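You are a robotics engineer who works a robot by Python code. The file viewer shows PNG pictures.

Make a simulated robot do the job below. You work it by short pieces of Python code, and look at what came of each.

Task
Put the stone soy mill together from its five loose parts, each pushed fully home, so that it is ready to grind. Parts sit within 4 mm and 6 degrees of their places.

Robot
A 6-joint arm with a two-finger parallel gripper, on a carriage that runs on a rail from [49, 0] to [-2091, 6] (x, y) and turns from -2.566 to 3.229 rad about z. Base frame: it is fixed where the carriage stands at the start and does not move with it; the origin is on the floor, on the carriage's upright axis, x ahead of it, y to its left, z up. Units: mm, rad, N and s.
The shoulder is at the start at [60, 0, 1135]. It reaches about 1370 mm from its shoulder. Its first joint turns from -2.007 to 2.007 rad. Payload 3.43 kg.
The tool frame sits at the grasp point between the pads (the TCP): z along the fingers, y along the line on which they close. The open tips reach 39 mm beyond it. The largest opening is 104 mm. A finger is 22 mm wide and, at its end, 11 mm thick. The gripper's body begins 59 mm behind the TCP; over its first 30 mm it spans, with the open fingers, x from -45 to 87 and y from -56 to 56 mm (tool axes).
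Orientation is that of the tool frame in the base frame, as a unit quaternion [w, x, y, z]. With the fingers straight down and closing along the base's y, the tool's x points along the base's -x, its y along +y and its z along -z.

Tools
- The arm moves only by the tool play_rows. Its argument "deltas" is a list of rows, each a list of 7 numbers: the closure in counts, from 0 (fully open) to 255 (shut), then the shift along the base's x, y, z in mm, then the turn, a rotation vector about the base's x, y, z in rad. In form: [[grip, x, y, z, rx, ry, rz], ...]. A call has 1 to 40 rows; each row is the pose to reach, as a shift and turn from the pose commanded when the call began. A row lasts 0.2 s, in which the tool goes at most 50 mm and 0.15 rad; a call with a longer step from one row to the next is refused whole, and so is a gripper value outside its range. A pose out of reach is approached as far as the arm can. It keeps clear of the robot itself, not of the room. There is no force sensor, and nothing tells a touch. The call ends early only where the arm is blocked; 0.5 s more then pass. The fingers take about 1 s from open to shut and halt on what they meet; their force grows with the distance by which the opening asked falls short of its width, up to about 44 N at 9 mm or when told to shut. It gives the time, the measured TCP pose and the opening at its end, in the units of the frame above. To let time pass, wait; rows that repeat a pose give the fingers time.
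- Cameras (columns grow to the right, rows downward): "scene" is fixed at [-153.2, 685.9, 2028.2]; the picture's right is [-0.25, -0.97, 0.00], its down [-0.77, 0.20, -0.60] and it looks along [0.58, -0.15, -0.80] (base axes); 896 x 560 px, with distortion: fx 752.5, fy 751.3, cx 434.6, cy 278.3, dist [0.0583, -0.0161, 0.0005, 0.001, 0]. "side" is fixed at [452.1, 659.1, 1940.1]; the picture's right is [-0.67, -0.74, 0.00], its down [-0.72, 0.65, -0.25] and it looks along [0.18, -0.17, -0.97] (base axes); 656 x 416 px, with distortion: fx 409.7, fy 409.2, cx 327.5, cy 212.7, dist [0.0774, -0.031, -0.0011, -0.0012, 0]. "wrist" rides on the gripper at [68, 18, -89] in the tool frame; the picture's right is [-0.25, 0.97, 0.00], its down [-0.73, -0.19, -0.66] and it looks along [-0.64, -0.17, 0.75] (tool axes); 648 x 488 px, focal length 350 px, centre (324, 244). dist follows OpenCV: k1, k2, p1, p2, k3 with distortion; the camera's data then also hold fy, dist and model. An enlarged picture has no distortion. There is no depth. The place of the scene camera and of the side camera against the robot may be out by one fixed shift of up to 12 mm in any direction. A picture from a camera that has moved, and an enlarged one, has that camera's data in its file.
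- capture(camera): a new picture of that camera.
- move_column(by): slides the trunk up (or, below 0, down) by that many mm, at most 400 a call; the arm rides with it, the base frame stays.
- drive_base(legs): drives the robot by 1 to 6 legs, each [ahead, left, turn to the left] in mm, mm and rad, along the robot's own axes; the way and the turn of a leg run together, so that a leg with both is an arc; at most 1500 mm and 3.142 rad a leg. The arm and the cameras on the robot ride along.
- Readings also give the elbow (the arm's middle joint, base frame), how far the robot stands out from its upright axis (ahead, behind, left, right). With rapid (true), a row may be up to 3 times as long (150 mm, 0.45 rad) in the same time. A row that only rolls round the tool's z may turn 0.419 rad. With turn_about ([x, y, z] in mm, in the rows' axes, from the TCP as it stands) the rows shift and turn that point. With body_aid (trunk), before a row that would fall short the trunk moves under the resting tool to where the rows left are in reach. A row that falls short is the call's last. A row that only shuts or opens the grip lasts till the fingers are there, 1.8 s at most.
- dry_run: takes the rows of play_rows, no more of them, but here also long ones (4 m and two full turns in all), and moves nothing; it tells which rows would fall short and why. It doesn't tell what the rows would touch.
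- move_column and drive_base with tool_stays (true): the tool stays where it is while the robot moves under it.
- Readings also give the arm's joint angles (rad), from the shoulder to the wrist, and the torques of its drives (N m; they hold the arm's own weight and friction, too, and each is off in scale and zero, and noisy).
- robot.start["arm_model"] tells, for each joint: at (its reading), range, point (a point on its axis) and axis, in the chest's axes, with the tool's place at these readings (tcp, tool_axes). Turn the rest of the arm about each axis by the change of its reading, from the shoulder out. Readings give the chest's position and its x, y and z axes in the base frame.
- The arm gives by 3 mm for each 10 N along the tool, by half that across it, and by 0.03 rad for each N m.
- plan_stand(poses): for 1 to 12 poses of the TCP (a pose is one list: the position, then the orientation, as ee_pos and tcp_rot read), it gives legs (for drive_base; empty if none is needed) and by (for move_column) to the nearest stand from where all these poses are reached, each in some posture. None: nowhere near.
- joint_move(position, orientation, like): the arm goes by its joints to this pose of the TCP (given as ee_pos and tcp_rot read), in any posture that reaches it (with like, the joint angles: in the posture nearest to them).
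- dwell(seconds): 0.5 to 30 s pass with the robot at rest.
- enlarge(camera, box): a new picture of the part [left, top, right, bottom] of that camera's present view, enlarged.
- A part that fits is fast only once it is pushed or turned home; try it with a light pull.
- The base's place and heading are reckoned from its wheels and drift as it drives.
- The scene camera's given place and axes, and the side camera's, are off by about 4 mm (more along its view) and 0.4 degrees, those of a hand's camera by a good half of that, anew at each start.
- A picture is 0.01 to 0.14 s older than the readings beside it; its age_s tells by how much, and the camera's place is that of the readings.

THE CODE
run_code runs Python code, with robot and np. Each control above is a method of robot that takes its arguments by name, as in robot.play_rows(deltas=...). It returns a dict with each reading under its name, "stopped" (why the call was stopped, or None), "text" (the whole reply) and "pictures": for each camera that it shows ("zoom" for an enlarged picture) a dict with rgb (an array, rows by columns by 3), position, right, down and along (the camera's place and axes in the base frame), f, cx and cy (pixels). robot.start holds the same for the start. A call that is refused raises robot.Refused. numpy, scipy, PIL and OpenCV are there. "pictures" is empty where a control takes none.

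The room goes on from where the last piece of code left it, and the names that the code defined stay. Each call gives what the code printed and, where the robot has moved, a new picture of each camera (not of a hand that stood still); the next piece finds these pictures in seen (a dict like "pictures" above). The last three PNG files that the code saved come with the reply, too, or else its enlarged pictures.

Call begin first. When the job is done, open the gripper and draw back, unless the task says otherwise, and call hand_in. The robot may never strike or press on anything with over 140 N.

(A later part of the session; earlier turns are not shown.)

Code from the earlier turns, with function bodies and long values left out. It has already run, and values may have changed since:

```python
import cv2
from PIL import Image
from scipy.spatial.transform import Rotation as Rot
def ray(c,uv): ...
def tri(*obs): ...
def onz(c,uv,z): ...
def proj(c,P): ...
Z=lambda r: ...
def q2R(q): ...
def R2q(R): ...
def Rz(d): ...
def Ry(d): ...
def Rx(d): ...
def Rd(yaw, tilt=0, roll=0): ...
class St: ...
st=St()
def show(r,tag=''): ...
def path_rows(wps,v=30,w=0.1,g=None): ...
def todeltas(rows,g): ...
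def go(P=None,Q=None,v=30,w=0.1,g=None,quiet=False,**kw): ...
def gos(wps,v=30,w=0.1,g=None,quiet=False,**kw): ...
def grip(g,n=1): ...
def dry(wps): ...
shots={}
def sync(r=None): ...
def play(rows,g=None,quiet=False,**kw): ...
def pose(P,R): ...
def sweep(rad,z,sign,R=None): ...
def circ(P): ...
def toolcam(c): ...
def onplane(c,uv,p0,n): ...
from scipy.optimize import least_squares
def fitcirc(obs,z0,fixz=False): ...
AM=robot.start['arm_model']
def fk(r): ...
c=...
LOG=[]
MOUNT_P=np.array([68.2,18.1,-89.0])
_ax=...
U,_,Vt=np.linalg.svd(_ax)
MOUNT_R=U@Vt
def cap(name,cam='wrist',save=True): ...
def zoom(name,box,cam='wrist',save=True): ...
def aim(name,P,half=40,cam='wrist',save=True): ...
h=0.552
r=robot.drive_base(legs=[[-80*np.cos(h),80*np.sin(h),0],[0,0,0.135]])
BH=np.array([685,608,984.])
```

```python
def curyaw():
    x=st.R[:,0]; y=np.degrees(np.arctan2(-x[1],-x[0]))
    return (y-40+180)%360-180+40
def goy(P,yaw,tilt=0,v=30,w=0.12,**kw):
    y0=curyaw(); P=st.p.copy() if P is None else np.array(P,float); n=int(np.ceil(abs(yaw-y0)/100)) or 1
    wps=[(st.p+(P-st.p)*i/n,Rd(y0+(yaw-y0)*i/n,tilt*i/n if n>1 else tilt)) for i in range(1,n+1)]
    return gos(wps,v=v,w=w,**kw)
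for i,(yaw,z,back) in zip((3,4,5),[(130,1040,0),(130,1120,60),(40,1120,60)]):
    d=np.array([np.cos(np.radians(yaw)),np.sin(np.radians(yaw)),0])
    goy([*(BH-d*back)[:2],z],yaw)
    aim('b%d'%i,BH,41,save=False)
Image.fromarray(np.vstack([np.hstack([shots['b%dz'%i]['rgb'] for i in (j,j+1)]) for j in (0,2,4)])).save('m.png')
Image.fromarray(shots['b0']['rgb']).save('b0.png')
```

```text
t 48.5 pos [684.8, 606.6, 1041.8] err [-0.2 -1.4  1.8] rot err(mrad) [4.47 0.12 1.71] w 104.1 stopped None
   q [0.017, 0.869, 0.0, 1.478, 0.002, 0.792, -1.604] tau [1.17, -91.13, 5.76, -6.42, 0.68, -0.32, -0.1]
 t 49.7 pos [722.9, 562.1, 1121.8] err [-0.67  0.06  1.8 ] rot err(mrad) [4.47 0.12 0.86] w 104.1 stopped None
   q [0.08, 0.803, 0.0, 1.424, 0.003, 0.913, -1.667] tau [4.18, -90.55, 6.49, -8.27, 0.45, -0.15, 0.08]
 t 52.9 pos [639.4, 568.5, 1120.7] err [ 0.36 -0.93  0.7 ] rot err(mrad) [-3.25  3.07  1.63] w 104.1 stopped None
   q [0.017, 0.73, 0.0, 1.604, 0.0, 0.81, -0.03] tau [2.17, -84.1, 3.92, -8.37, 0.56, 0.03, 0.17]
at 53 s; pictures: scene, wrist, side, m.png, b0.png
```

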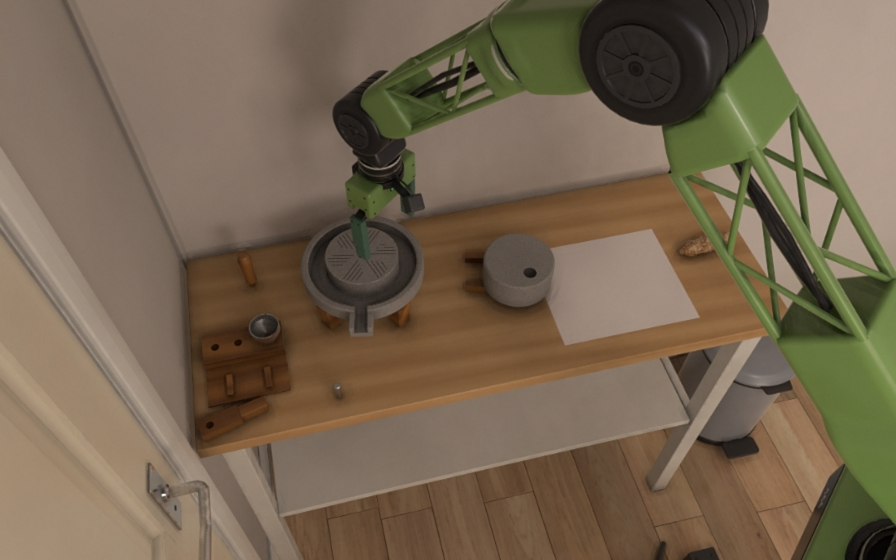

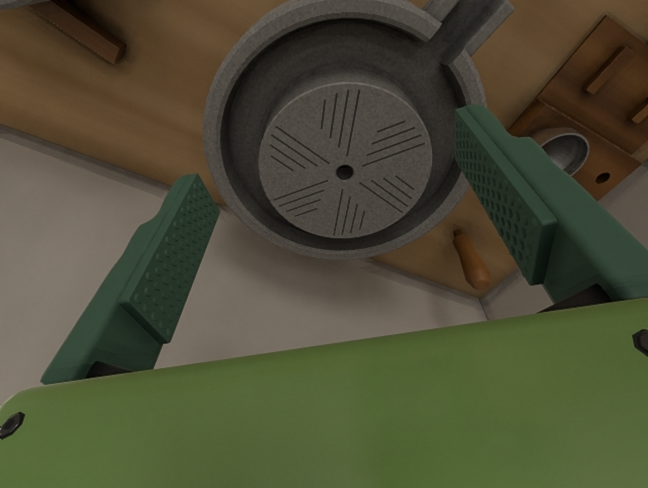

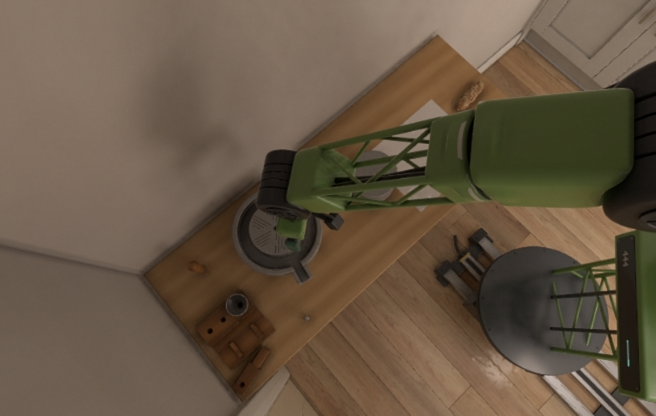

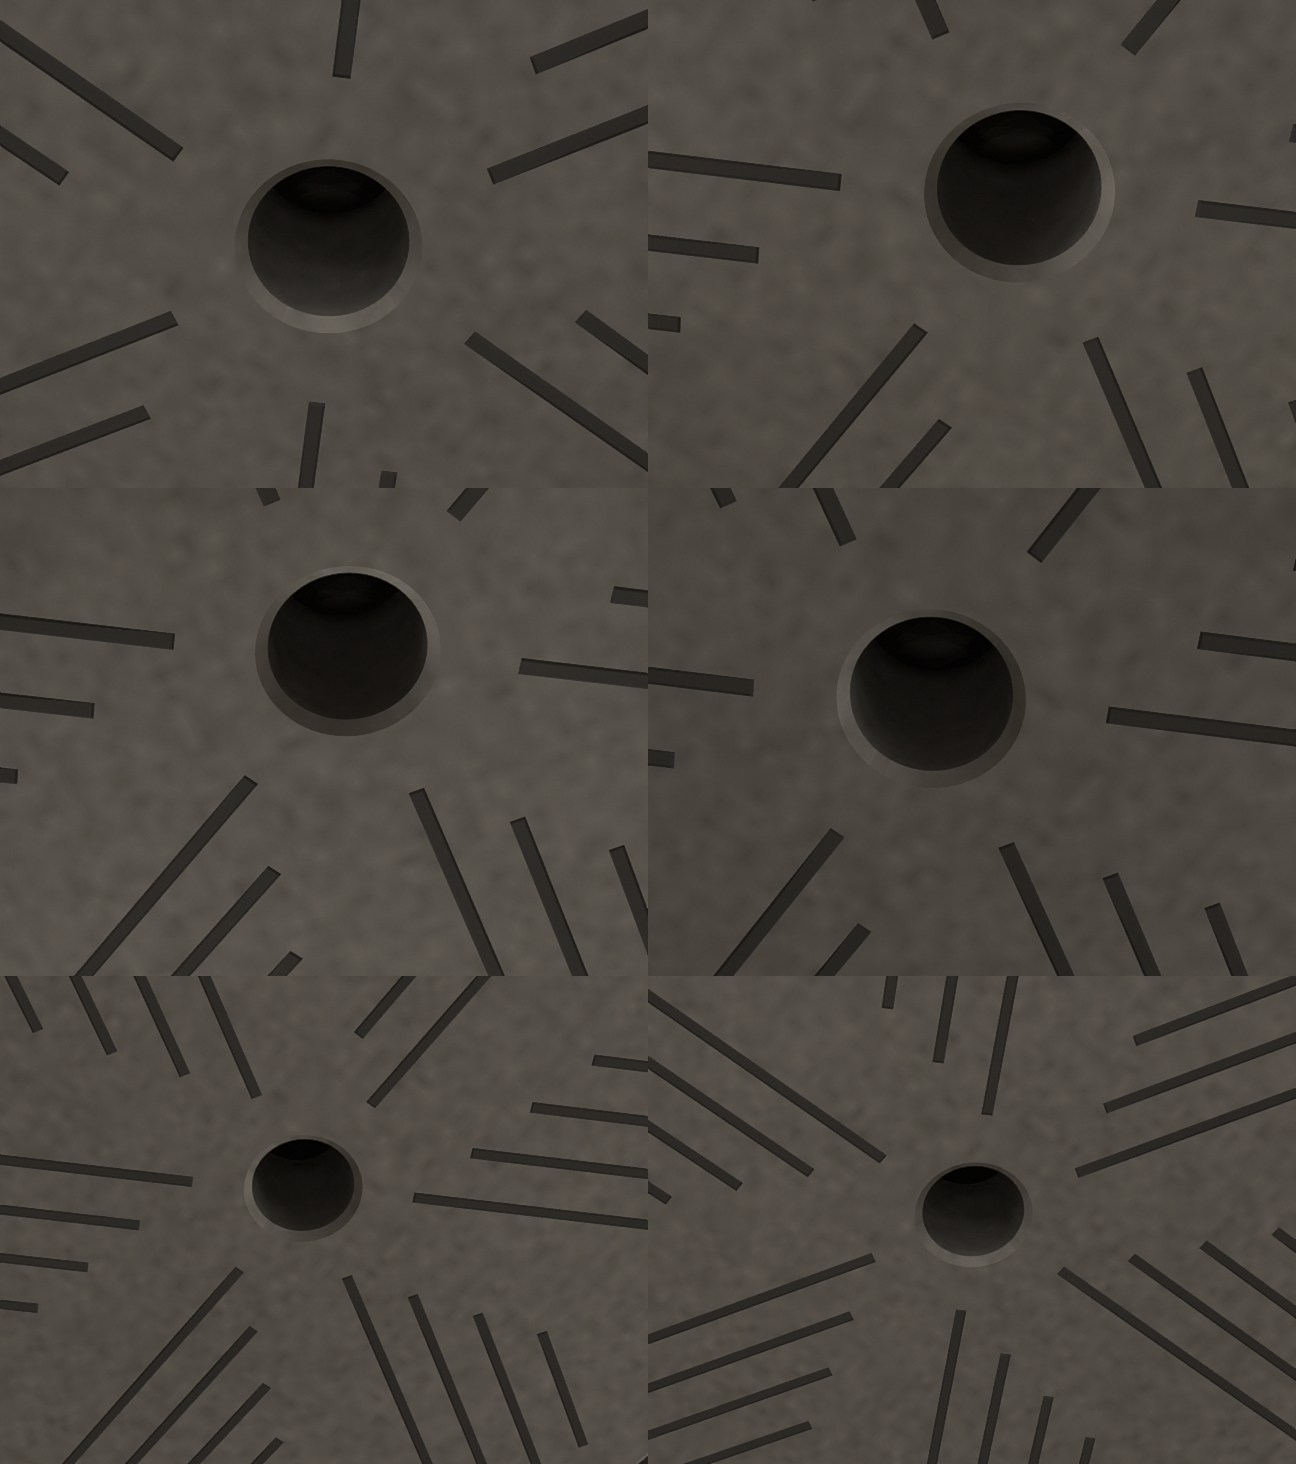

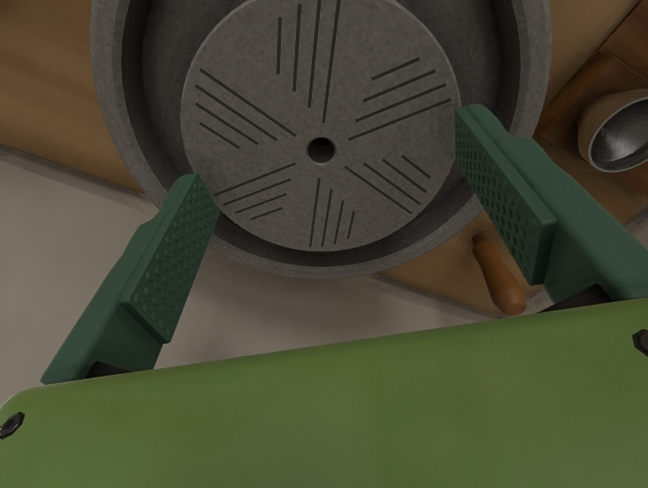

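```python
for c in LOG:
    p,R=fk(c['rd']); Rc=np.array([c['right'],c['down'],c['along']]).T@MOUNT_R.T; pc=np.array(c['position'])-R@MOUNT_P
    print('ee-fk',c['ee']-p,'cam-fk',pc-p,'cmd-fk',c['cmd'][0]-p,'rot',Rot.from_matrix(c['R']@R.T).as_rotvec()*1e3,Rot.from_matrix(Rc@R.T).as_rotvec()*1e3)
def grooves(c,zp,C,minl=8):
    # rectify on the plane z=zp and find the dark line segments
    s=8.;n=int(140*s);xs=(np.arange(n)+.5)/s-70
    X,Y=np.meshgrid(xs,xs);P=np.c_[X.ravel()+C[0],Y.ravel()+C[1],np.full(n*n,zp)]
    Q=P-np.array(c['position']);d=Q@np.array(c['along'])
    u=(c['f']*(Q@np.array(c['right']))/d+c['cx']).reshape(n,n).astype('f4');v=(c['f']*(Q@np.array(c['down']))/d+c['cy']).reshape(n,n).astype('f4')
    g=cv2.cvtColor(c['rgb'],cv2.COLOR_RGB2GRAY).astype('f4')
    im=cv2.remap(g,u-.5,v-.5,cv2.INTER_CUBIC,borderValue=0)
    ok=(u>3)&(v>3)&(u<g.shape[1]-3)&(v<g.shape[0]-3)
    bg=cv2.medianBlur(np.clip(im,0,255).astype('u1'),61).astype('f4')
    dk=(bg-im)/np.maximum(bg,1)
    m=((dk>.17)&ok&(np.hypot(X,Y)<63)).astype('u1')
    nl,lab=cv2.connectedComponents(m);out=[]
    okk=cv2.erode(ok.astype('u1'),np.ones((15,15),'u1'))
    for k in range(1,nl):
        yy,xx=np.nonzero(lab==k)
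        if len(xx)<200 or not okk[yy,xx].all(): continue
        pts=np.c_[xs[xx],xs[yy]];mu=pts.mean(0);e,V=np.linalg.eigh(np.cov(pts.T))
        L=np.sqrt(12*e[1]);W=np.sqrt(12*e[0])
        if L>minl and W<2.2:
            out.append((proj(c,[mu[0]+C[0],mu[1]+C[1],zp])[0],mu+C[:2],L))
    return out,im
G={}
for i in range(6):
    G[i],im=grooves(shots['b%d'%i],984,BH); print(i,len(G[i]))
print([(g[1],round(g[2],1)) for g in G[5]])
```

```text
ee-fk [0.53 0.06 0.35] cam-fk [ 0.57 -0.23 -0.04] cmd-fk [ 1.53 -0.94  0.65] rot [-0.89  1.72 -1.16] [ 0.79 -0.21 -1.95]
ee-fk [-1.28  1.13  1.01] cam-fk [-1.81  0.79  1.12] cmd-fk [-0.68  0.23  1.61] rot [ 0.34 -0.39  1.92] [ 0.84 -1.81 -1.25]
ee-fk [-0.28  0.62  0.41] cam-fk [-0.2   0.17  1.55] cmd-fk [ 0.54 -0.78  1.41] rot [-0.68 -1.22  0.33] [ 0.65 -1.16 -0.52]
ee-fk [-0.53 -0.07  0.62] cam-fk [-0.51  0.8   0.96] cmd-fk [-0.33  1.33 -1.18] rot [ 1.67  1.38 -0.23] [-0.04  2.14 -0.35]
ee-fk [ 0.15 -0.86 -0.  ] cam-fk [-0.34 -1.11  0.27] cmd-fk [ 0.82 -0.93 -1.8 ] rot [ 1.95 -0.12 -0.79] [ 2.48 -0.7  -2.8 ]
ee-fk [ 0.41 -1.25  1.78] cam-fk [-0.09 -0.61  0.81] cmd-fk [ 0.05 -0.31  1.08] rot [-1.66  1.11  1.49] [ 1.77 -1.4  -0.22]
0 24
1 22
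2 26
3 25
4 26
5 25
[(array([683.34, 568.36]), np.float64(38.9)), (array([677.32, 572.38]), np.float64(45.3)), (array([689.65, 565.75]), np.float64(29.6)), (array([696.1 , 564.06]), np.float64(19.1)), (array([711.46, 583.96]), np.float64(44.8)), (array([652.42, 575.41]), np.float64(19.1)), (array([717.56, 587.5 ]), np.float64(38.2)), (array([650.55, 581.88]), np.float64(29.7)), (array([723.21, 591.48]), np.float64(29.7)), (array([650.1, 588.8]), np.float64(38.2)), (array([649.97, 595.82]), np.float64(45.3)), (array([727.86, 596.35]), np.float64(19.1)), (array([718.15, 619.49]), np.float64(45.1)), (array([640.25, 619.12]), np.float64(19.1)), (array([645.12, 623.8 ]), np.float64(30.0)), (array([650.62, 627.9 ]), np.float64(38.4)), (array([657.01, 631.18]), np.float64(45.2)), (array([718.1 , 626.54]), np.float64(38.4)), (array([690.92, 642.97]), np.float64(45.2)), (array([684.94, 647.03]), np.float64(38.5)), (array([717.68, 633.46]), np.float64(29.8)), (array([678.6, 649.7]), np.float64(30.0)), (array([715.99, 640.06]), np.float64(18.9)), (array([672.1 , 651.57]), np.float64(19.4)), (array([706.88, 666.25]), np.float64(14.8))]
at 53 s; pictures: none, as the robot has not moved
```

```python
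MOUNT_P0=MOUNT_P.copy();MOUNT_R0=MOUNT_R.copy()
def toolpose(c):
    p,R=fk(c['rd']); Rc=np.array([c['right'],c['down'],c['along']]).T@MOUNT_R0.T
    Rm=Rot.from_matrix(np.array([R,c['R'],Rc])).mean(weights=[.4,.3,.3]).as_matrix()
    pc=np.array(c['position'])-Rm@MOUNT_P0
    return .25*p+.45*c['ee']+.3*pc,Rm
ref=[g for g in G[5] if np.linalg.norm(g[1]-BH[:2])<55]
RP=np.array([g[1] for g in ref]);obs=[]
for i in range(6):
    for u,p,L in G[i]:
        d=np.linalg.norm(RP-p,axis=1);j=d.argmin()
        if d[j]<5 and abs(L-ref[j][2])<2.: obs.append((i,j,u))
print(len(RP),len(obs))
TP=[toolpose(shots['b%d'%i]) for i in range(6)]
fobs=[(shots['f3'],(367,33),(1,-1,0)),(shots['f3'],(420,128),(-1,-1,0)),(shots['f3'],(196,352),(1,-1,1)),(shots['f3'],(298,446),(-1,-1,1)),
      (shots['f1'],(239,41),(1,1,0)),(shots['f1'],(239,146),(-1,1,0)),(shots['f1'],(428,287),(1,1,1)),(shots['f1'],(397,412),(-1,1,1))]
def res(x,wf=1):
    mp=MOUNT_P0+x[:3];mR=Rot.from_rotvec(x[3:6]/1e3).as_matrix()@MOUNT_R0;z=x[6];hw=x[7];zb=x[8];zt=x[9]
    dv=x[10:46].reshape(6,6);pts=x[46:].reshape(-1,2);out=[]
    cams=[]
    for i in range(6):
        R=Rot.from_rotvec(dv[i,3:]/1e3).as_matrix()@TP[i][1];cams.append((TP[i][0]+dv[i,:3]+R@mp,R@mR))
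    for i,j,u in obs:
        q=cams[i][1].T@(np.r_[pts[j],z]-cams[i][0]);out+=list((349.5*q[:2]/q[2]+[324,244]-u)/.25)
    for c,u,(sx,sy,b) in fobs:
        q=mR.T@(np.array([sx*hw,sy*52.05,zb if b else zt])-mp);out+=list(wf*(c['f']*q[:2]/q[2]+[c['cx'],c['cy']]-np.array(u))/3)
    out+=list((dv[:,:3]/.4).ravel())+list((dv[:,3:]/.8).ravel())+list(x[:3]/2.5)+list(x[3:6]/4)+[(zt-39)/.7]
    return np.array(out)
for wf in (0.01,1):
    x0=np.r_[np.zeros(6),984,10.5,-28,39,np.zeros(36),RP.ravel()]
    s=least_squares(res,x0,args=(wf,));x=s.x
    sd=np.sqrt(np.diag(np.linalg.inv(s.jac.T@s.jac)))
    print(x[:10],sd[:10],'rms',s.fun[:2*len(obs)].std()*.25);print(x[10:46].reshape(6,6));print('centre',x[46:].reshape(-1,2).mean(0), 'finger res',s.fun[2*len(obs):2*len(obs)+16]*3/wf)
```

```text
24 59
[  1.31   0.05  -0.     0.75  -2.07   0.03 974.71  10.42 -27.92  39.  ] [ 0.64  0.47  2.5   1.89  2.06  3.63  2.7  17.74 20.3   0.7 ] rms 0.0628137327307064
[[-0.27 -0.19  0.26  0.02  0.05 -0.32]
 [ 0.12 -0.03  0.3   0.03 -0.11  0.04]
 [-0.   -0.    0.   -0.   -0.    0.  ]
 [ 0.05  0.11 -0.65  0.04 -0.11  0.2 ]
 [ 0.    0.   -0.   -0.    0.   -0.  ]
 [ 0.1   0.1   0.09  0.02 -0.14  0.08]]
centre [688.27 609.61] finger res [ -1.63   8.76  -0.51   8.82   5.31  -2.35   2.59   5.18  -2.41  10.34  -0.72  10.62 -13.31   5.41  -5.58   8.75]
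[  0.    -0.47  -1.16  -0.6   -1.02   1.38 977.75  10.13 -29.56  39.09] [0.29 0.33 0.85 1.55 1.85 2.59 0.98 0.18 0.84 0.68] rms 0.06974616957001642
[[-0.58 -0.32  0.51 -0.04  0.06 -0.33]
 [ 0.16  0.23  0.29  0.09 -0.12  0.03]
 [-0.   -0.   -0.    0.   -0.    0.  ]
 [ 0.15 -0.28 -0.5   0.05 -0.14  0.21]
 [-0.   -0.   -0.   -0.   -0.   -0.  ]
 [ 0.27  0.37 -0.3   0.02 -0.09  0.12]]
centre [688.28 609.52] finger res [ 0.12  1.03 -0.25 -0.79  2.24 -3.36 -1.38  2.98 -1.95  1.88 -0.16  0.13 -4.4   0.13  2.64  2.83]
at 53 s; pictures: none, as the robot has not moved
```

```python
BH=np.array([688.3,609.5,978.])
for i in range(6): G[i],im=grooves(shots['b%d'%i],978,BH)
ref=[g for g in G[5] if np.linalg.norm(g[1]-BH[:2])<55]
RP=np.array([g[1] for g in ref]);obs=[]
for i in range(6):
    for u,p,L in G[i]:
        d=np.linalg.norm(RP-p,axis=1);j=d.argmin()
        if d[j]<4 and abs(L-ref[j][2])<2.: obs.append((i,j,u))
print(len(RP),len(obs),np.bincount([o[0] for o in obs]))
for wf in (0.01,1):
    x0=np.r_[np.zeros(6),978,10.5,-28,39,np.zeros(36),RP.ravel()]
    s=least_squares(res,x0,args=(wf,));x=s.x
    sd=np.sqrt(np.diag(np.linalg.inv(s.jac.T@s.jac)))
    print(x[:10],sd[:10],'rms',s.fun[:2*len(obs)].std()*.25);print(x[10:46].reshape(6,6));print('centre',x[46:].reshape(-1,2).mean(0), 'finger res',s.fun[2*len(obs):2*len(obs)+16]*3/wf)
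```

```text
24 131 [21 18 23 21 24 24]
[  0.89   0.1   -0.01   1.18   0.16   1.25 974.63  10.35 -27.92  39.  ] [ 0.44  0.39  2.5   1.14  1.06  3.42  2.6  17.66 20.26  0.7 ] rms 0.10219153200826397
[[-0.4  -0.2   0.05  0.03 -0.05 -0.3 ]
 [-0.09 -0.26  0.25  0.06  0.22  0.28]
 [ 0.24 -0.04  0.44  0.05 -0.35  0.09]
 [-0.18 -0.03 -0.88  0.11 -0.07  0.18]
 [ 0.34  0.24  0.2   0.14 -0.02 -0.5 ]
 [ 0.09  0.29 -0.05  0.11 -0.13  0.19]]
centre [688.13 609.47] finger res [ -1.33   9.    -0.45   8.66   4.6   -2.54   1.63   4.91  -1.75   9.88   0.09   9.84 -11.88   4.21  -3.92   7.69]
[ -0.08  -0.27  -1.36   0.43   0.51   2.06 977.44  10.14 -29.68  39.1 ] [0.23 0.28 0.84 1.02 1.02 2.47 0.89 0.18 0.84 0.68] rms 0.10353747548843492
[[-0.67 -0.33  0.23 -0.03 -0.08 -0.28]
 [-0.11  0.    0.42  0.04  0.21  0.27]
 [ 0.52  0.04  0.61  0.03 -0.32  0.09]
 [-0.06 -0.39 -0.72  0.12 -0.1   0.18]
 [ 0.16  0.22 -0.16  0.03 -0.02 -0.46]
 [ 0.16  0.46 -0.38  0.07 -0.07  0.21]]
centre [688.15 609.39] finger res [ 0.78  1.26  0.32 -0.61  2.07 -3.45 -1.56  3.05 -2.24  2.21 -0.31  0.43 -5.22  0.38  2.16  3.3 ]
at 53 s; pictures: none, as the robot has not moved
```

```python
MP=MOUNT_P0+x[:3];MR=Rot.from_rotvec(x[3:6]/1e3).as_matrix()@MOUNT_R0
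BH=np.array([688.15,609.4,977.4])
def F(c):
    if isinstance(c,str): c=shots[c]
    if c.get('cam')!='wrist' or c.get('fixed'): return c
    p,R=toolpose(c);d=dict(c);d['position']=p+R@MP;A=R@MR
    d['right'],d['down'],d['along']=A[:,0],A[:,1],A[:,2];d['tp']=p;d['tR']=R;d['fixed']=True
    return d
def T(c):
    if isinstance(c,str): c=shots[c]
    d=dict(c);d['position']=MP.copy();d['right'],d['down'],d['along']=MR[:,0],MR[:,1],MR[:,2];return d
print(fitcirc([(F('b0z'),[(235,245),(422,245),(328,159),(328,333)]),(F('b1z'),[(276,191),(467,191),(371,102),(371,282)])],977.4,True))
print(fitcirc([(F('b0z'),[(248,241),(409,241),(328,167),(328,316)]),(F('b1z'),[(289,188),(453,188),(371,110),(371,265)])],976.4,True))
PIN=np.array([486,695,900.])
goy([480,680,1050],40)
go([470,680,970],Rd(40))
aim('p1',PIN-[0,0,20],60)
goy([490,690,970],-50)
aim('p2',PIN-[0,0,20],60)
```

```text
(array([688.45, 609.63,   7.41, 977.4 ]), np.float64(0.17703172190251623))
(array([688.47, 609.62,   6.39, 976.4 ]), np.float64(0.1965134738725409))
 t 55.2 pos [480.4, 678.0, 1049.7] err [ 0.4 -2.  -0.3] rot err(mrad) [0.   0.   2.32] w 104.1 stopped None
   q [-0.209, 0.759, 0.0, 1.737, 0.0, 0.648, 0.194] tau [2.19, -81.93, 6.37, -6.39, 0.37, -0.24, -0.01]
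 t 56.9 pos [468.8, 681.5, 971.6] err [-1.2  1.5  1.6] rot err(mrad) [0.   0.   2.32] w 104.1 stopped None
   q [-0.222, 0.843, 0.0, 1.77, 0.002, 0.531, 0.204] tau [3.4, -83.53, 4.01, -5.79, 0.54, 0.07, 0.03]
 t 60.1 pos [490.0, 688.5, 970.0] err [ 0.  -1.5  0. ] rot err(mrad) [-3.62  1.69 -2.76] w 104.1 stopped None
   q [-0.208, 0.862, 0.0, 1.717, -0.002, 0.565, 1.77] tau [3.39, -87.6, 5.89, -3.38, 0.16, -0.7, 0.13]
at 60 s; pictures: scene, wrist, side, p1z.png, p2z.png
```

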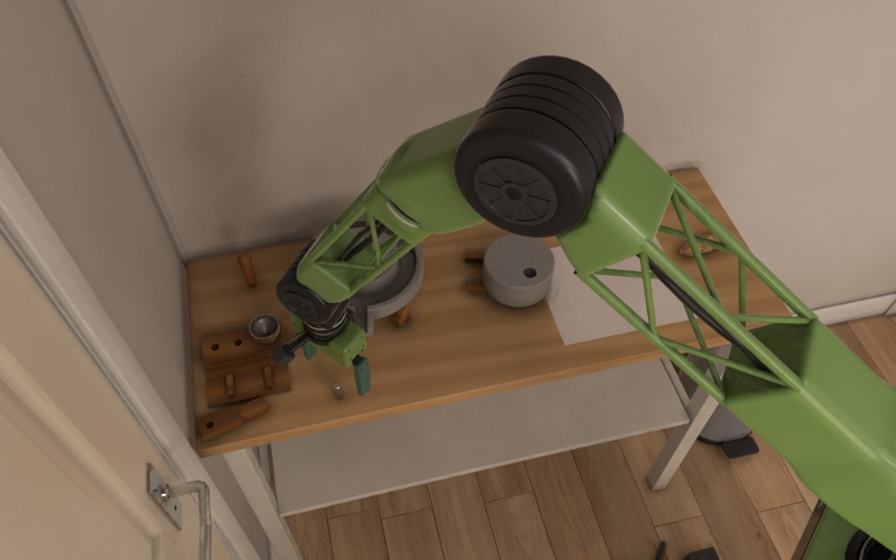

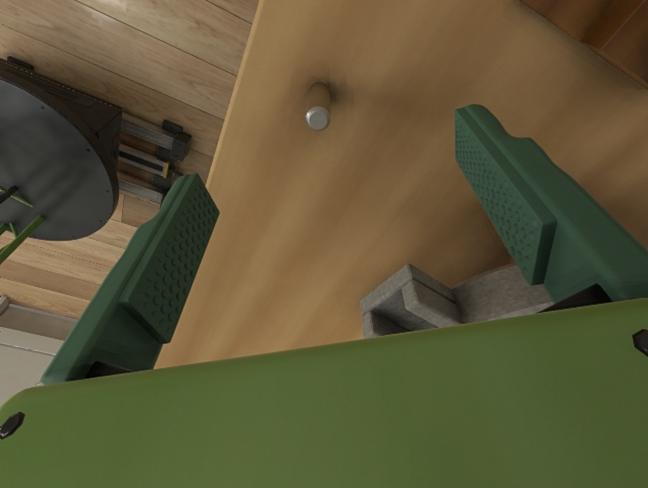

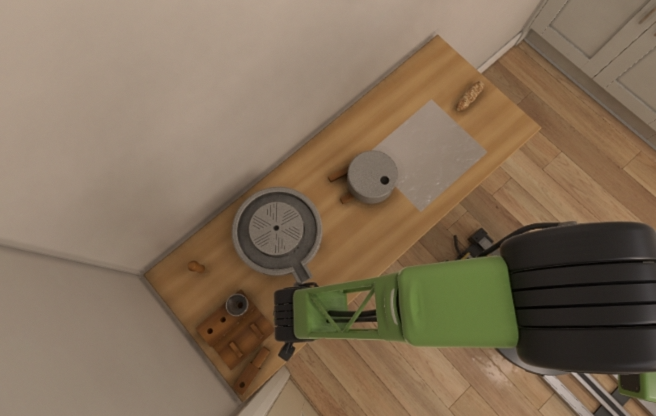

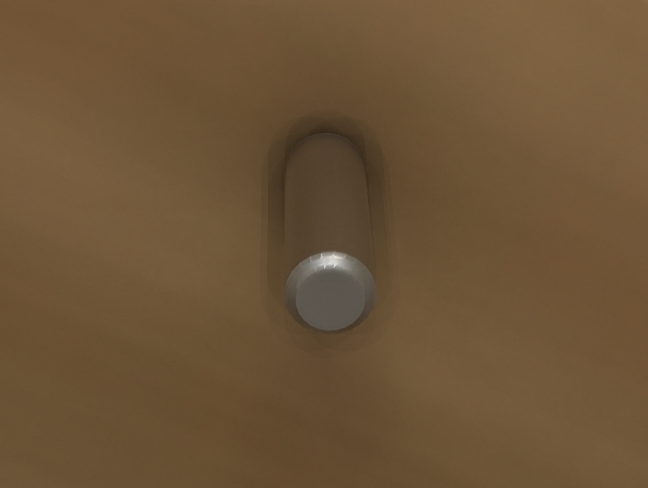

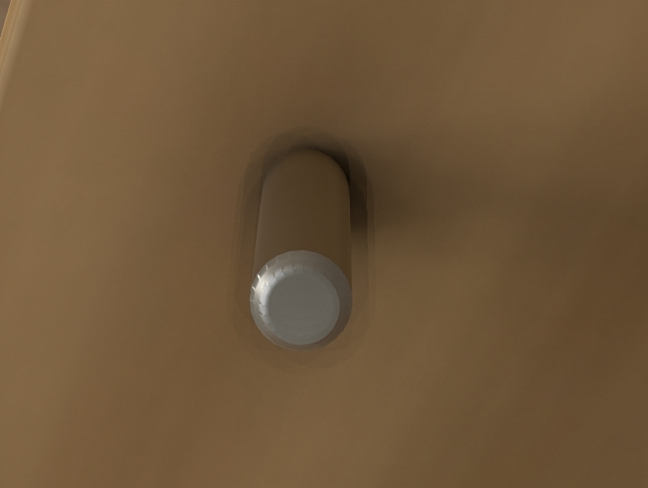

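```python
print(tri((F('p1z'),(330,299)),(F('p2z'),(302,309))))
ptop=tri((F('p1z'),(330,299)),(F('p2z'),(302,309)))[0]
print(fitcirc([(F('p2z'),[(250,300),(352,300),(301,250),(301,350)])],ptop[2]-1.5,True))
for k,u in(('p1z',(326,132)),('p2z',(307,148))):
    o,d=ray(F(k),u); hd=d[:2]/np.linalg.norm(d[:2]); print(onplane(F(k),u,ptop-np.r_[hd*6,0],np.r_[hd,0]))
goy([480,700,1060],60)
go([470,800,1000],Rd(80))
cap('r1')
aim('r1',[490,880,875],110)
```

```text
(array([483.84, 694.32, 901.14]), array([0.29, 0.29]))
(array([483.85, 694.38,   5.8 , 899.64]), np.float64(0.02343039327699387))
[478.22 692.08 863.17]
[481.58 699.88 863.27]
 t 63.7 pos [479.8, 699.6, 1060.2] err [-0.2 -0.4  0.2] rot err(mrad) [0.   0.   4.49] w 104.1 stopped None
   q [-0.225, 0.764, 0.0, 1.688, -0.003, 0.688, -0.14] tau [0.06, -82.91, 5.66, -5.04, 0.29, -0.24, 0.15]
 t 65.0 pos [470.0, 799.9, 999.7] err [ 0.  -0.1 -0.3] rot err(mrad) [-4.35 -1.04  3.2 ] w 104.1 stopped None
   q [-0.302, 0.908, 0.0, 1.496, -0.003, 0.744, -0.408] tau [-0.07, -89.01, 6.31, -5.31, 0.66, -0.43, 0.09]
at 65 s; pictures: scene, wrist, side, r1.png, r1z.png
```

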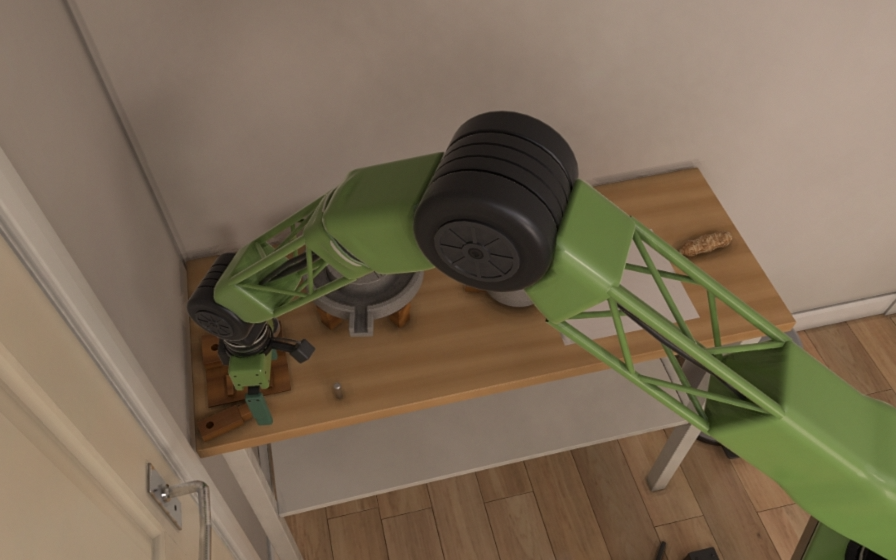

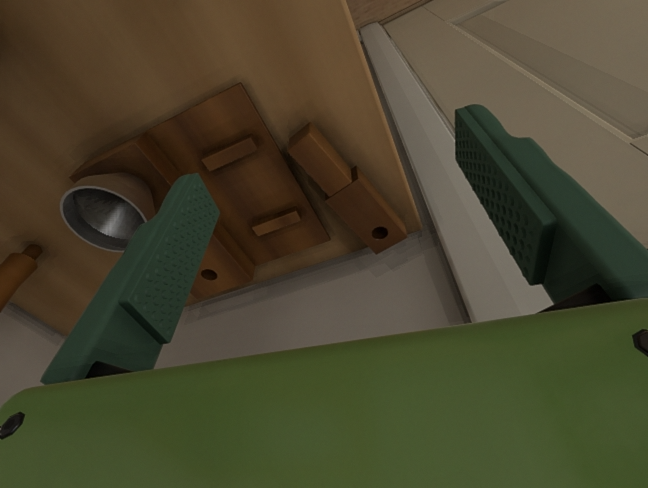

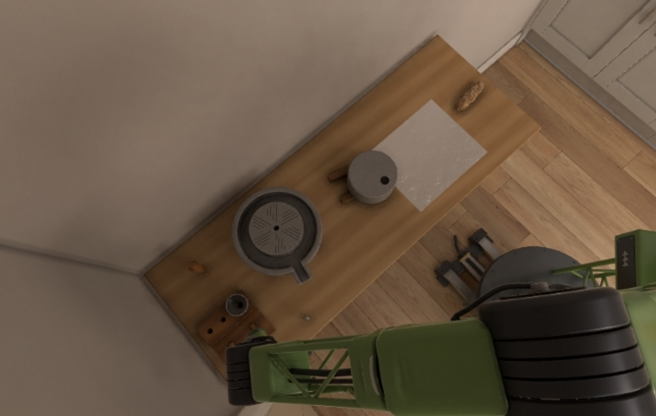

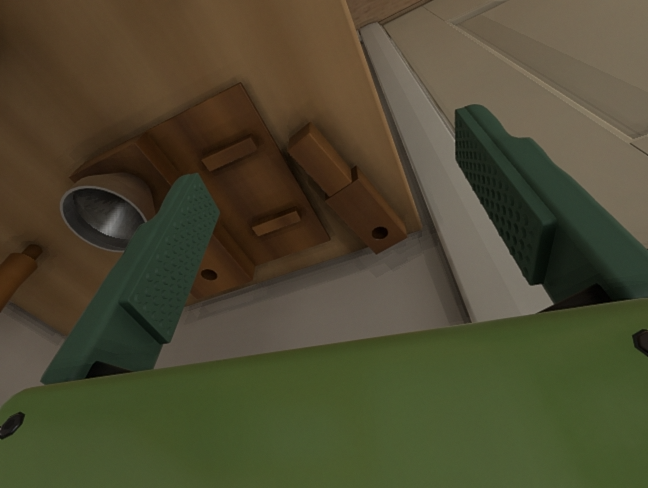

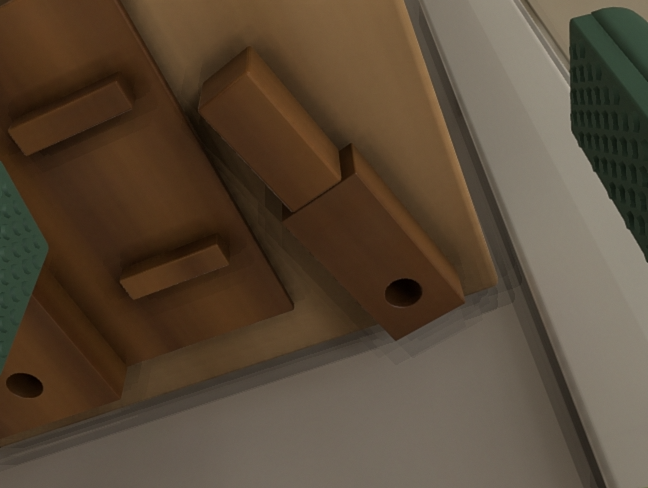

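```python
goy([440,790,985],60)
aim('r2',[490,875,875],95)
goy([540,770,1030],30)
aim('fu1',[620,797,910],70)
goy([660,770,1050],40)
aim('g1',[752,810,915],95)
```

```text
t 66.1 pos [440.1, 789.7, 984.1] err [ 0.1 -0.3 -0.9] rot err(mrad) [-2.73  0.73  2.76] w 104.1 stopped None
   q [-0.323, 0.894, 0.0, 1.576, -0.003, 0.672, -0.038] tau [2.92, -91.33, 5.29, -6.3, 0.21, -0.09, -0.01]
 t 67.5 pos [539.4, 768.3, 1030.4] err [-0.6 -1.7  0.4] rot err(mrad) [-2.97  3.35  4.69] w 104.1 stopped None
   q [-0.218, 0.895, 0.0, 1.442, 0.003, 0.81, 0.375] tau [1.7, -92.86, 6.57, -6.59, 0.28, -0.54, 0.04]
 t 69.0 pos [659.2, 770.3, 1049.2] err [-0.8  0.3 -0.8] rot err(mrad) [-3.25  3.07 -0.25] w 104.1 stopped None
   q [-0.126, 0.984, 0.0, 1.171, 0.002, 0.99, 0.112] tau [2.76, -100.21, 3.93, -7.74, 0.55, -0.58, 0.23]
at 69 s; pictures: scene, wrist, side, r2z.png, fu1z.png, g1z.png
```

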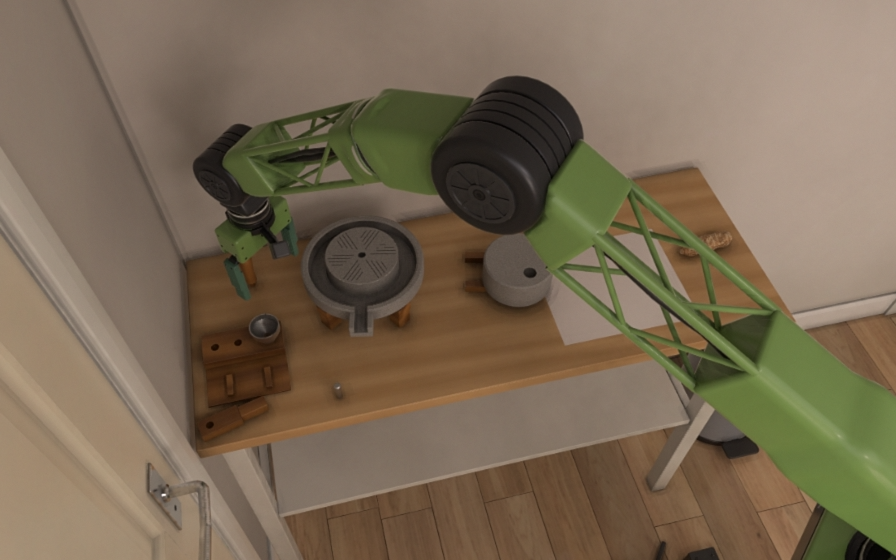

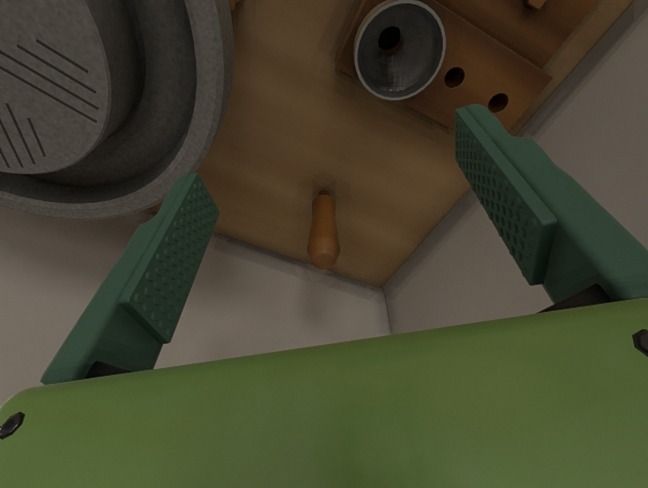

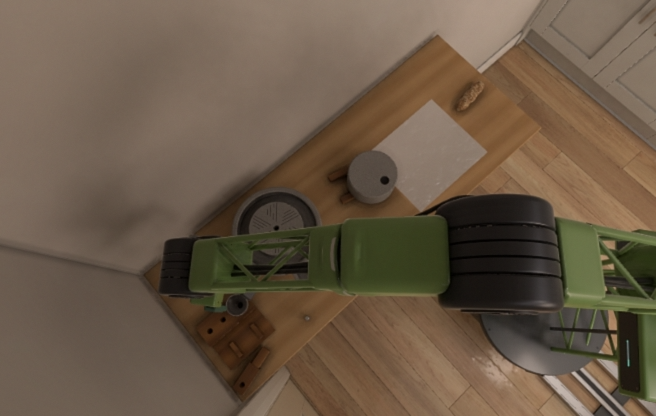

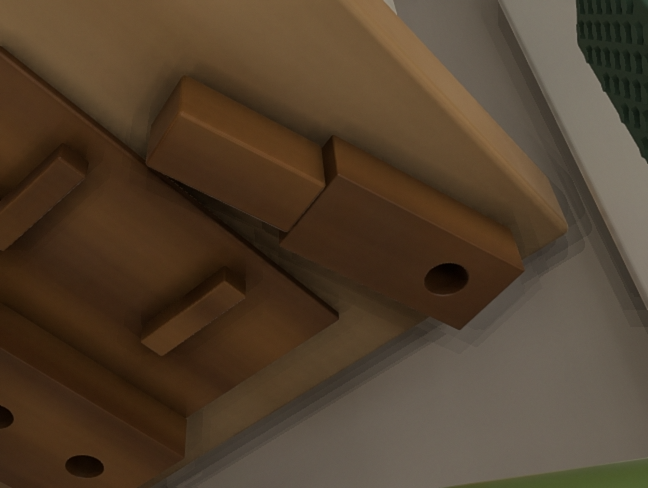

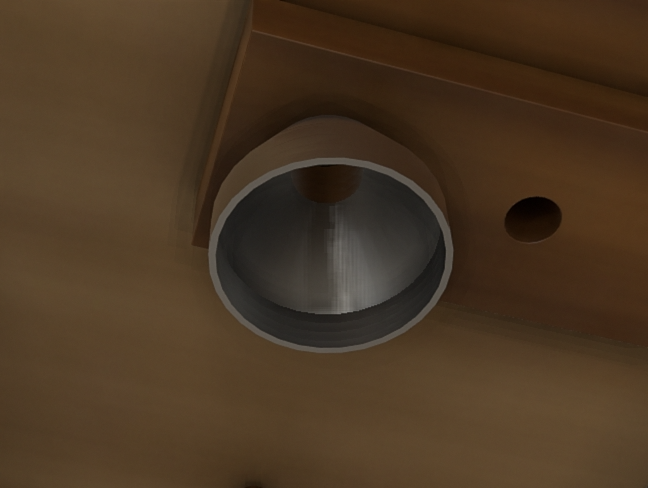

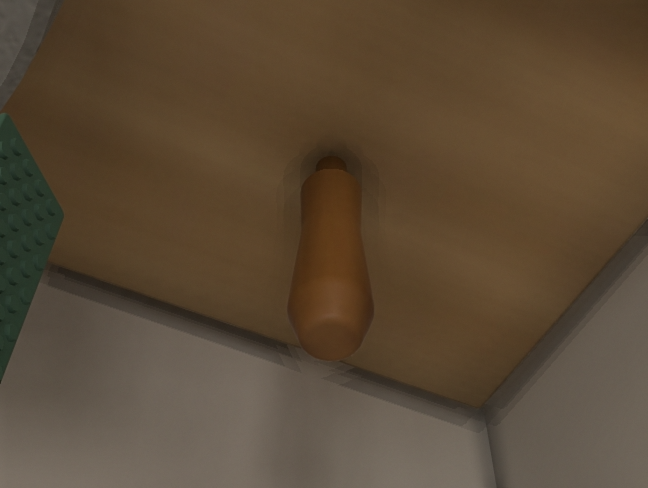

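```python
A,B=F('r1z'),F('r2z')
cs=[]
for u,v in zip([(355,176),(283,221),(396,341),(465,302),(403,293)],[(338,176),(280,246),(460,330),(524,270),(446,279)]):
    p,e=tri((A,u),(B,v));cs.append(p);print(p,e)
print('body w',np.linalg.norm(cs[0]-cs[1]),np.linalg.norm(cs[2]-cs[3]),'len',np.linalg.norm(cs[0]-cs[3]),np.linalg.norm(cs[1]-cs[2]))
for u,v in zip([(341,179),(293,211),(199,112),(248,77),(248,46),(352,144)],[(325,186),(287,232),(147,163),(181,112),(186,76),(332,136)]):
    print('tenon',tri((A,u),(B,v)))
print('table corner',tri((A,(497,287)),(B,(567,229))))
print('rack corner',tri((A,(293,309)),(B,(338,319))))
print('corner BL',onz(F('g1z'),(482,406),861),onz(F('g1z'),(488,412),861))
print('funnel',fitcirc([(F('fu1z'),[(209,255),(453,255),(331,157),(331,352)]),(F('g1'),[(354,55),(446,42),(398,99)])],920))
```

```text
[471.74 859.35 876.93] [0.43 0.43]
[498.85 864.82 878.62] [0.06 0.06]
[483.04 931.26 877.06] [0.4 0.4]
[454.41 922.82 877.97] [0.36 0.36]
[473.23 910.39 877.18] [0.39 0.39]
body w 27.70482719833909 29.858719892652875 len 65.8116147195898 68.3104672867095
tenon (array([475.97, 858.37, 877.93]), array([0.06, 0.06]))
tenon (array([494.68, 863.42, 877.18]), array([0.03, 0.03]))
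tenon (array([506.61, 820.89, 874.86]), array([0.3, 0.3]))
tenon (array([488.53, 816.96, 874.52]), array([0.65, 0.65]))
tenon (array([488.52, 816.47, 854.97]), array([0.37, 0.37]))
tenon (array([470.78, 857.56, 860.12]), array([0.32, 0.32]))
table corner (array([442.62, 939.8 , 855.03]), array([1.12, 1.12]))
rack corner (array([517.39, 914.61, 859.75]), array([0.3, 0.3]))
corner BL [844.79 933.08 861.  ] [847.11 937.74 861.  ]
funnel (array([621.11, 799.41,  26.07, 914.16]), np.float64(0.24125722615194414))
at 69 s; pictures: none, as the robot has not moved
```

```python
for k,u in(('b0z',(328,214)),('b1z',(371,165)),('b3z',(285,182))):
    o,d=ray(F(k),u); hd=d[:2]/np.linalg.norm(d[:2]); print(onplane(F(k),u,BH+np.r_[hd*6.4,0],np.r_[hd,0]))
def W2G(w): return int(round(255*(1-w/104.1)))
def tp(name=None):
    c=cap(name or 'tmp',save=False); return toolpose(c)
def settle(P,R=None,n=2,tol=0.5,name=None,v=20):
    # go to P and correct the command by the measured error
    P=np.array(P,float); R=st.R if R is None else R
    go(P,R,v=v,quiet=True)
    for i in range(n+1):
        p,Rm=tp(name); e=P-p
        if np.linalg.norm(e)<tol or i==n: break
        go(st.p+e*0.8,None,quiet=True)
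    print('settled',p,'err',-e,'rot',Rot.from_matrix(Rm@R.T).as_rotvec()*1e3,'cmd-P',st.p-P,'w',st.last['width'],'tau',st.last['joint torques'])
    return p,Rm
PIN=np.array([483.85,694.35,901.1])
goy([520,720,1050],40)
go([483.85,694.35,1000],Rd(40),g=W2G(40))
settle([483.85,694.35,950])
aim('p3',PIN,60)
```

```text
[694.01 611.98 959.01]
[691.37 603.86 957.52]
[685.9  615.39 958.93]
 t 70.6 pos [519.8, 717.4, 1051.7] err [-0.2 -2.6  1.7] rot err(mrad) [-0.68  1.88 -0.25] w 104.1 stopped None
   q [-0.201, 0.815, 0.0, 1.588, 0.0, 0.74, 0.187] tau [2.12, -87.39, 5.15, -6.71, 0.46, -0.29, -0.06]
 t 71.7 pos [484.0, 694.3, 1000.0] err [ 0.15 -0.05  0.  ] rot err(mrad) [ 0.    0.   -0.25] w 40.6 stopped None
   q [-0.216, 0.827, 0.0, 1.716, 0.0, 0.6, 0.202] tau [2.37, -85.76, 4.81, -5.23, 0.38, -0.16, -0.01]
settled [483.48 694.12 949.87] err [-0.37 -0.23 -0.13] rot [0.32 0.45 0.01] cmd-P [-0.67  0.23 -0.36] w 40.6 tau [2.96, -86.96, 5.49, -7.1, 0.19, -0.59, 0.16]
at 73 s; pictures: scene, wrist, side, p3z.png
```

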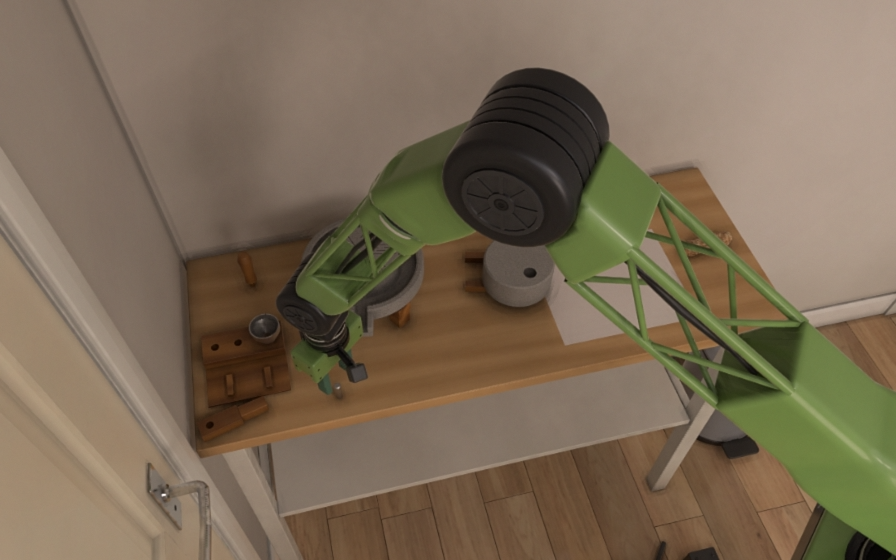

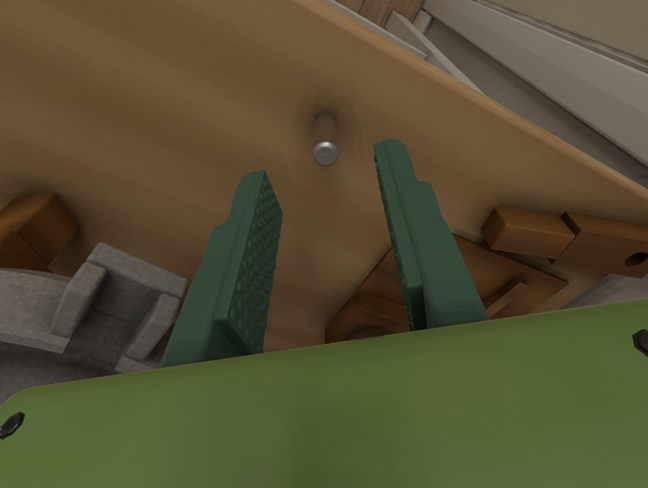

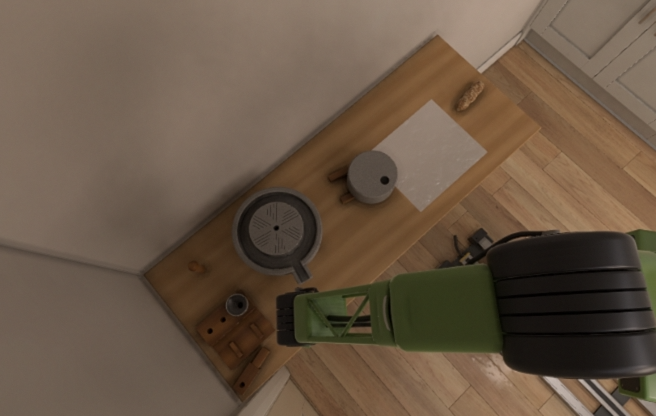

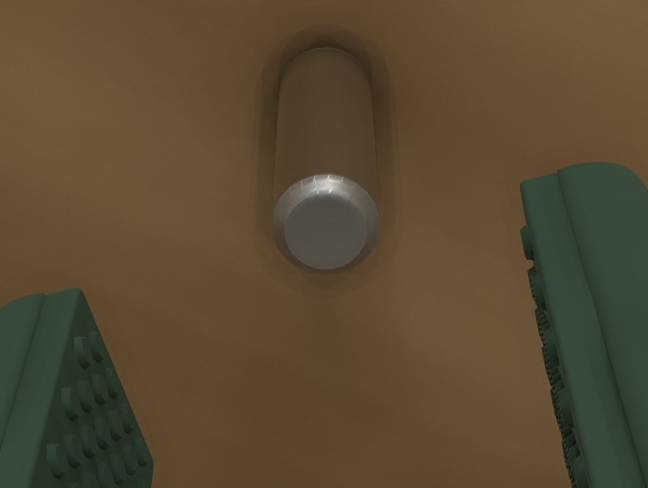

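```python
print(onz(F('p3z'),(326,231),901.1))
settle([483.85,694.35,925],Rd(40),v=10)
grip(W2G(22)); grip(W2G(8)); grip(255)
aim('p4',PIN,60)
go(st.p+[0,0,30],v=10)
aim('p5',PIN+[0,0,20],60)
```

```text
[483.3  694.57 901.1 ]
settled [484.19 693.81 926.  ] err [ 0.34 -0.54  1.  ] rot [-0.09  0.27 -0.37] cmd-P [ 0.1   0.35 -0.3 ] w 40.6 tau [2.77, -86.85, 4.85, -2.48, 0.31, -0.28, -0.05]
 t 75.7 pos [484.5, 694.2, 926.6] err [ 0.55 -0.5   1.9 ] rot err(mrad) [-1.88 -0.68 -0.25] w 22.5 stopped None
   q [-0.216, 0.913, 0.0, 1.724, 0.002, 0.504, 0.202] tau [2.5, -88.6, 5.1, -1.48, 0.44, -0.25, 0.23]
 t 76.3 pos [484.4, 694.2, 926.6] err [ 0.45 -0.5   1.9 ] rot err(mrad) [-1.88 -0.68 -0.25] w 8.0 stopped None
   q [-0.216, 0.913, 0.0, 1.724, 0.002, 0.504, 0.202] tau [0.79, -88.87, 3.81, -4.9, 0.41, -0.55, 0.08]
 t 76.9 pos [484.5, 694.2, 926.6] err [ 0.55 -0.5   1.9 ] rot err(mrad) [-1.88 -0.68 -0.25] w 0.1 stopped None
   q [-0.216, 0.913, 0.0, 1.724, 0.002, 0.504, 0.202] tau [1.09, -89.37, 5.93, -6.87, 0.48, -0.16, -0.09]
 t 77.9 pos [484.0, 694.1, 955.3] err [ 0.05 -0.6   0.6 ] rot err(mrad) [-1.88 -0.68 -0.25] w 0.1 stopped None
   q [-0.216, 0.878, 0.0, 1.723, 0.002, 0.543, 0.202] tau [3.06, -85.17, 7.27, -5.55, 0.44, 0.01, 0.03]
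at 78 s; pictures: scene, wrist, side, p4z.png, p5z.png
```

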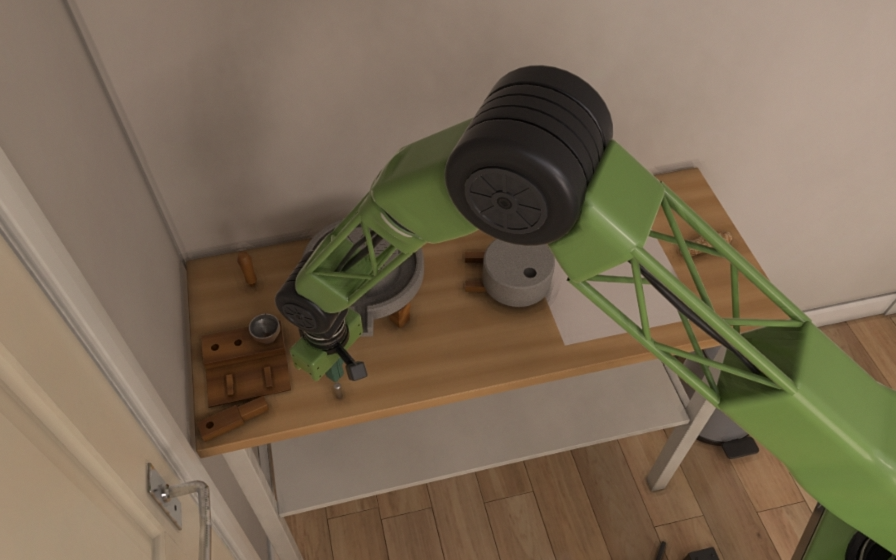

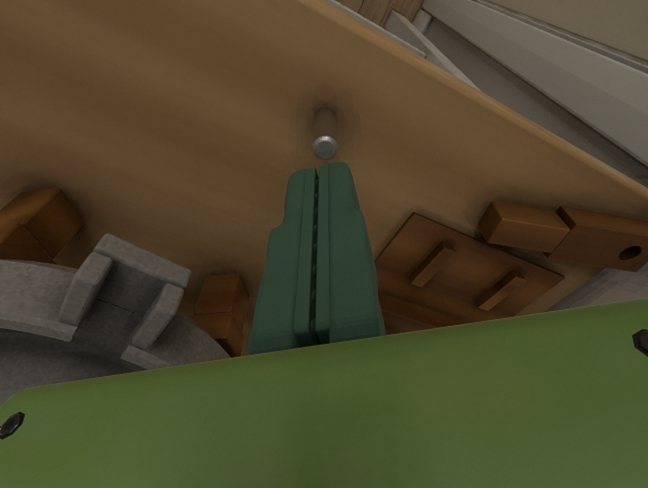

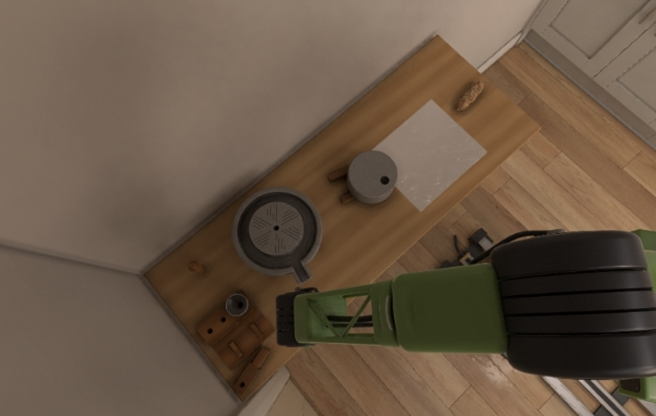

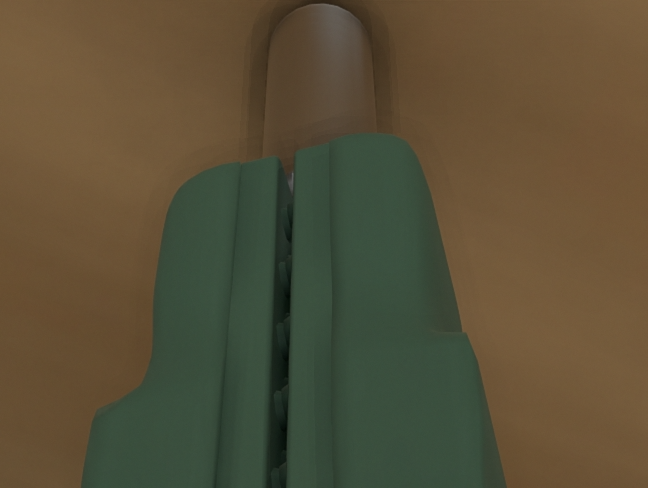

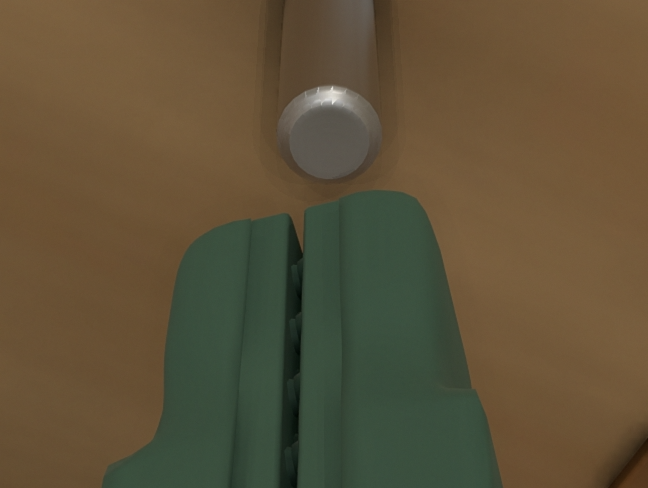

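```python
for k,w,us in(('f3',104.1,[(367,33)]),('f1',104.1,[(239,41)]),('p3z',40.6,[(80,289),(521,182)]),('p5z',0.1,[(289,214),(305,209)])):
    for u in us: print(w,onplane(T(k),u,[10.3,0,0],[1,0,0]))
print(onz(F('p5z'),(329,142),901.1))
```

```text
104.1 [ 10.3  -52.17  39.3 ]
104.1 [10.3  52.51 39.39]
40.6 [ 10.3  -20.65  27.75]
40.6 [10.3  20.94 27.82]
0.1 [10.3  -0.62 20.41]
0.1 [10.3   0.82 20.62]
[483.54 694.13 901.1 ]
at 78 s; pictures: none, as the robot has not moved
```

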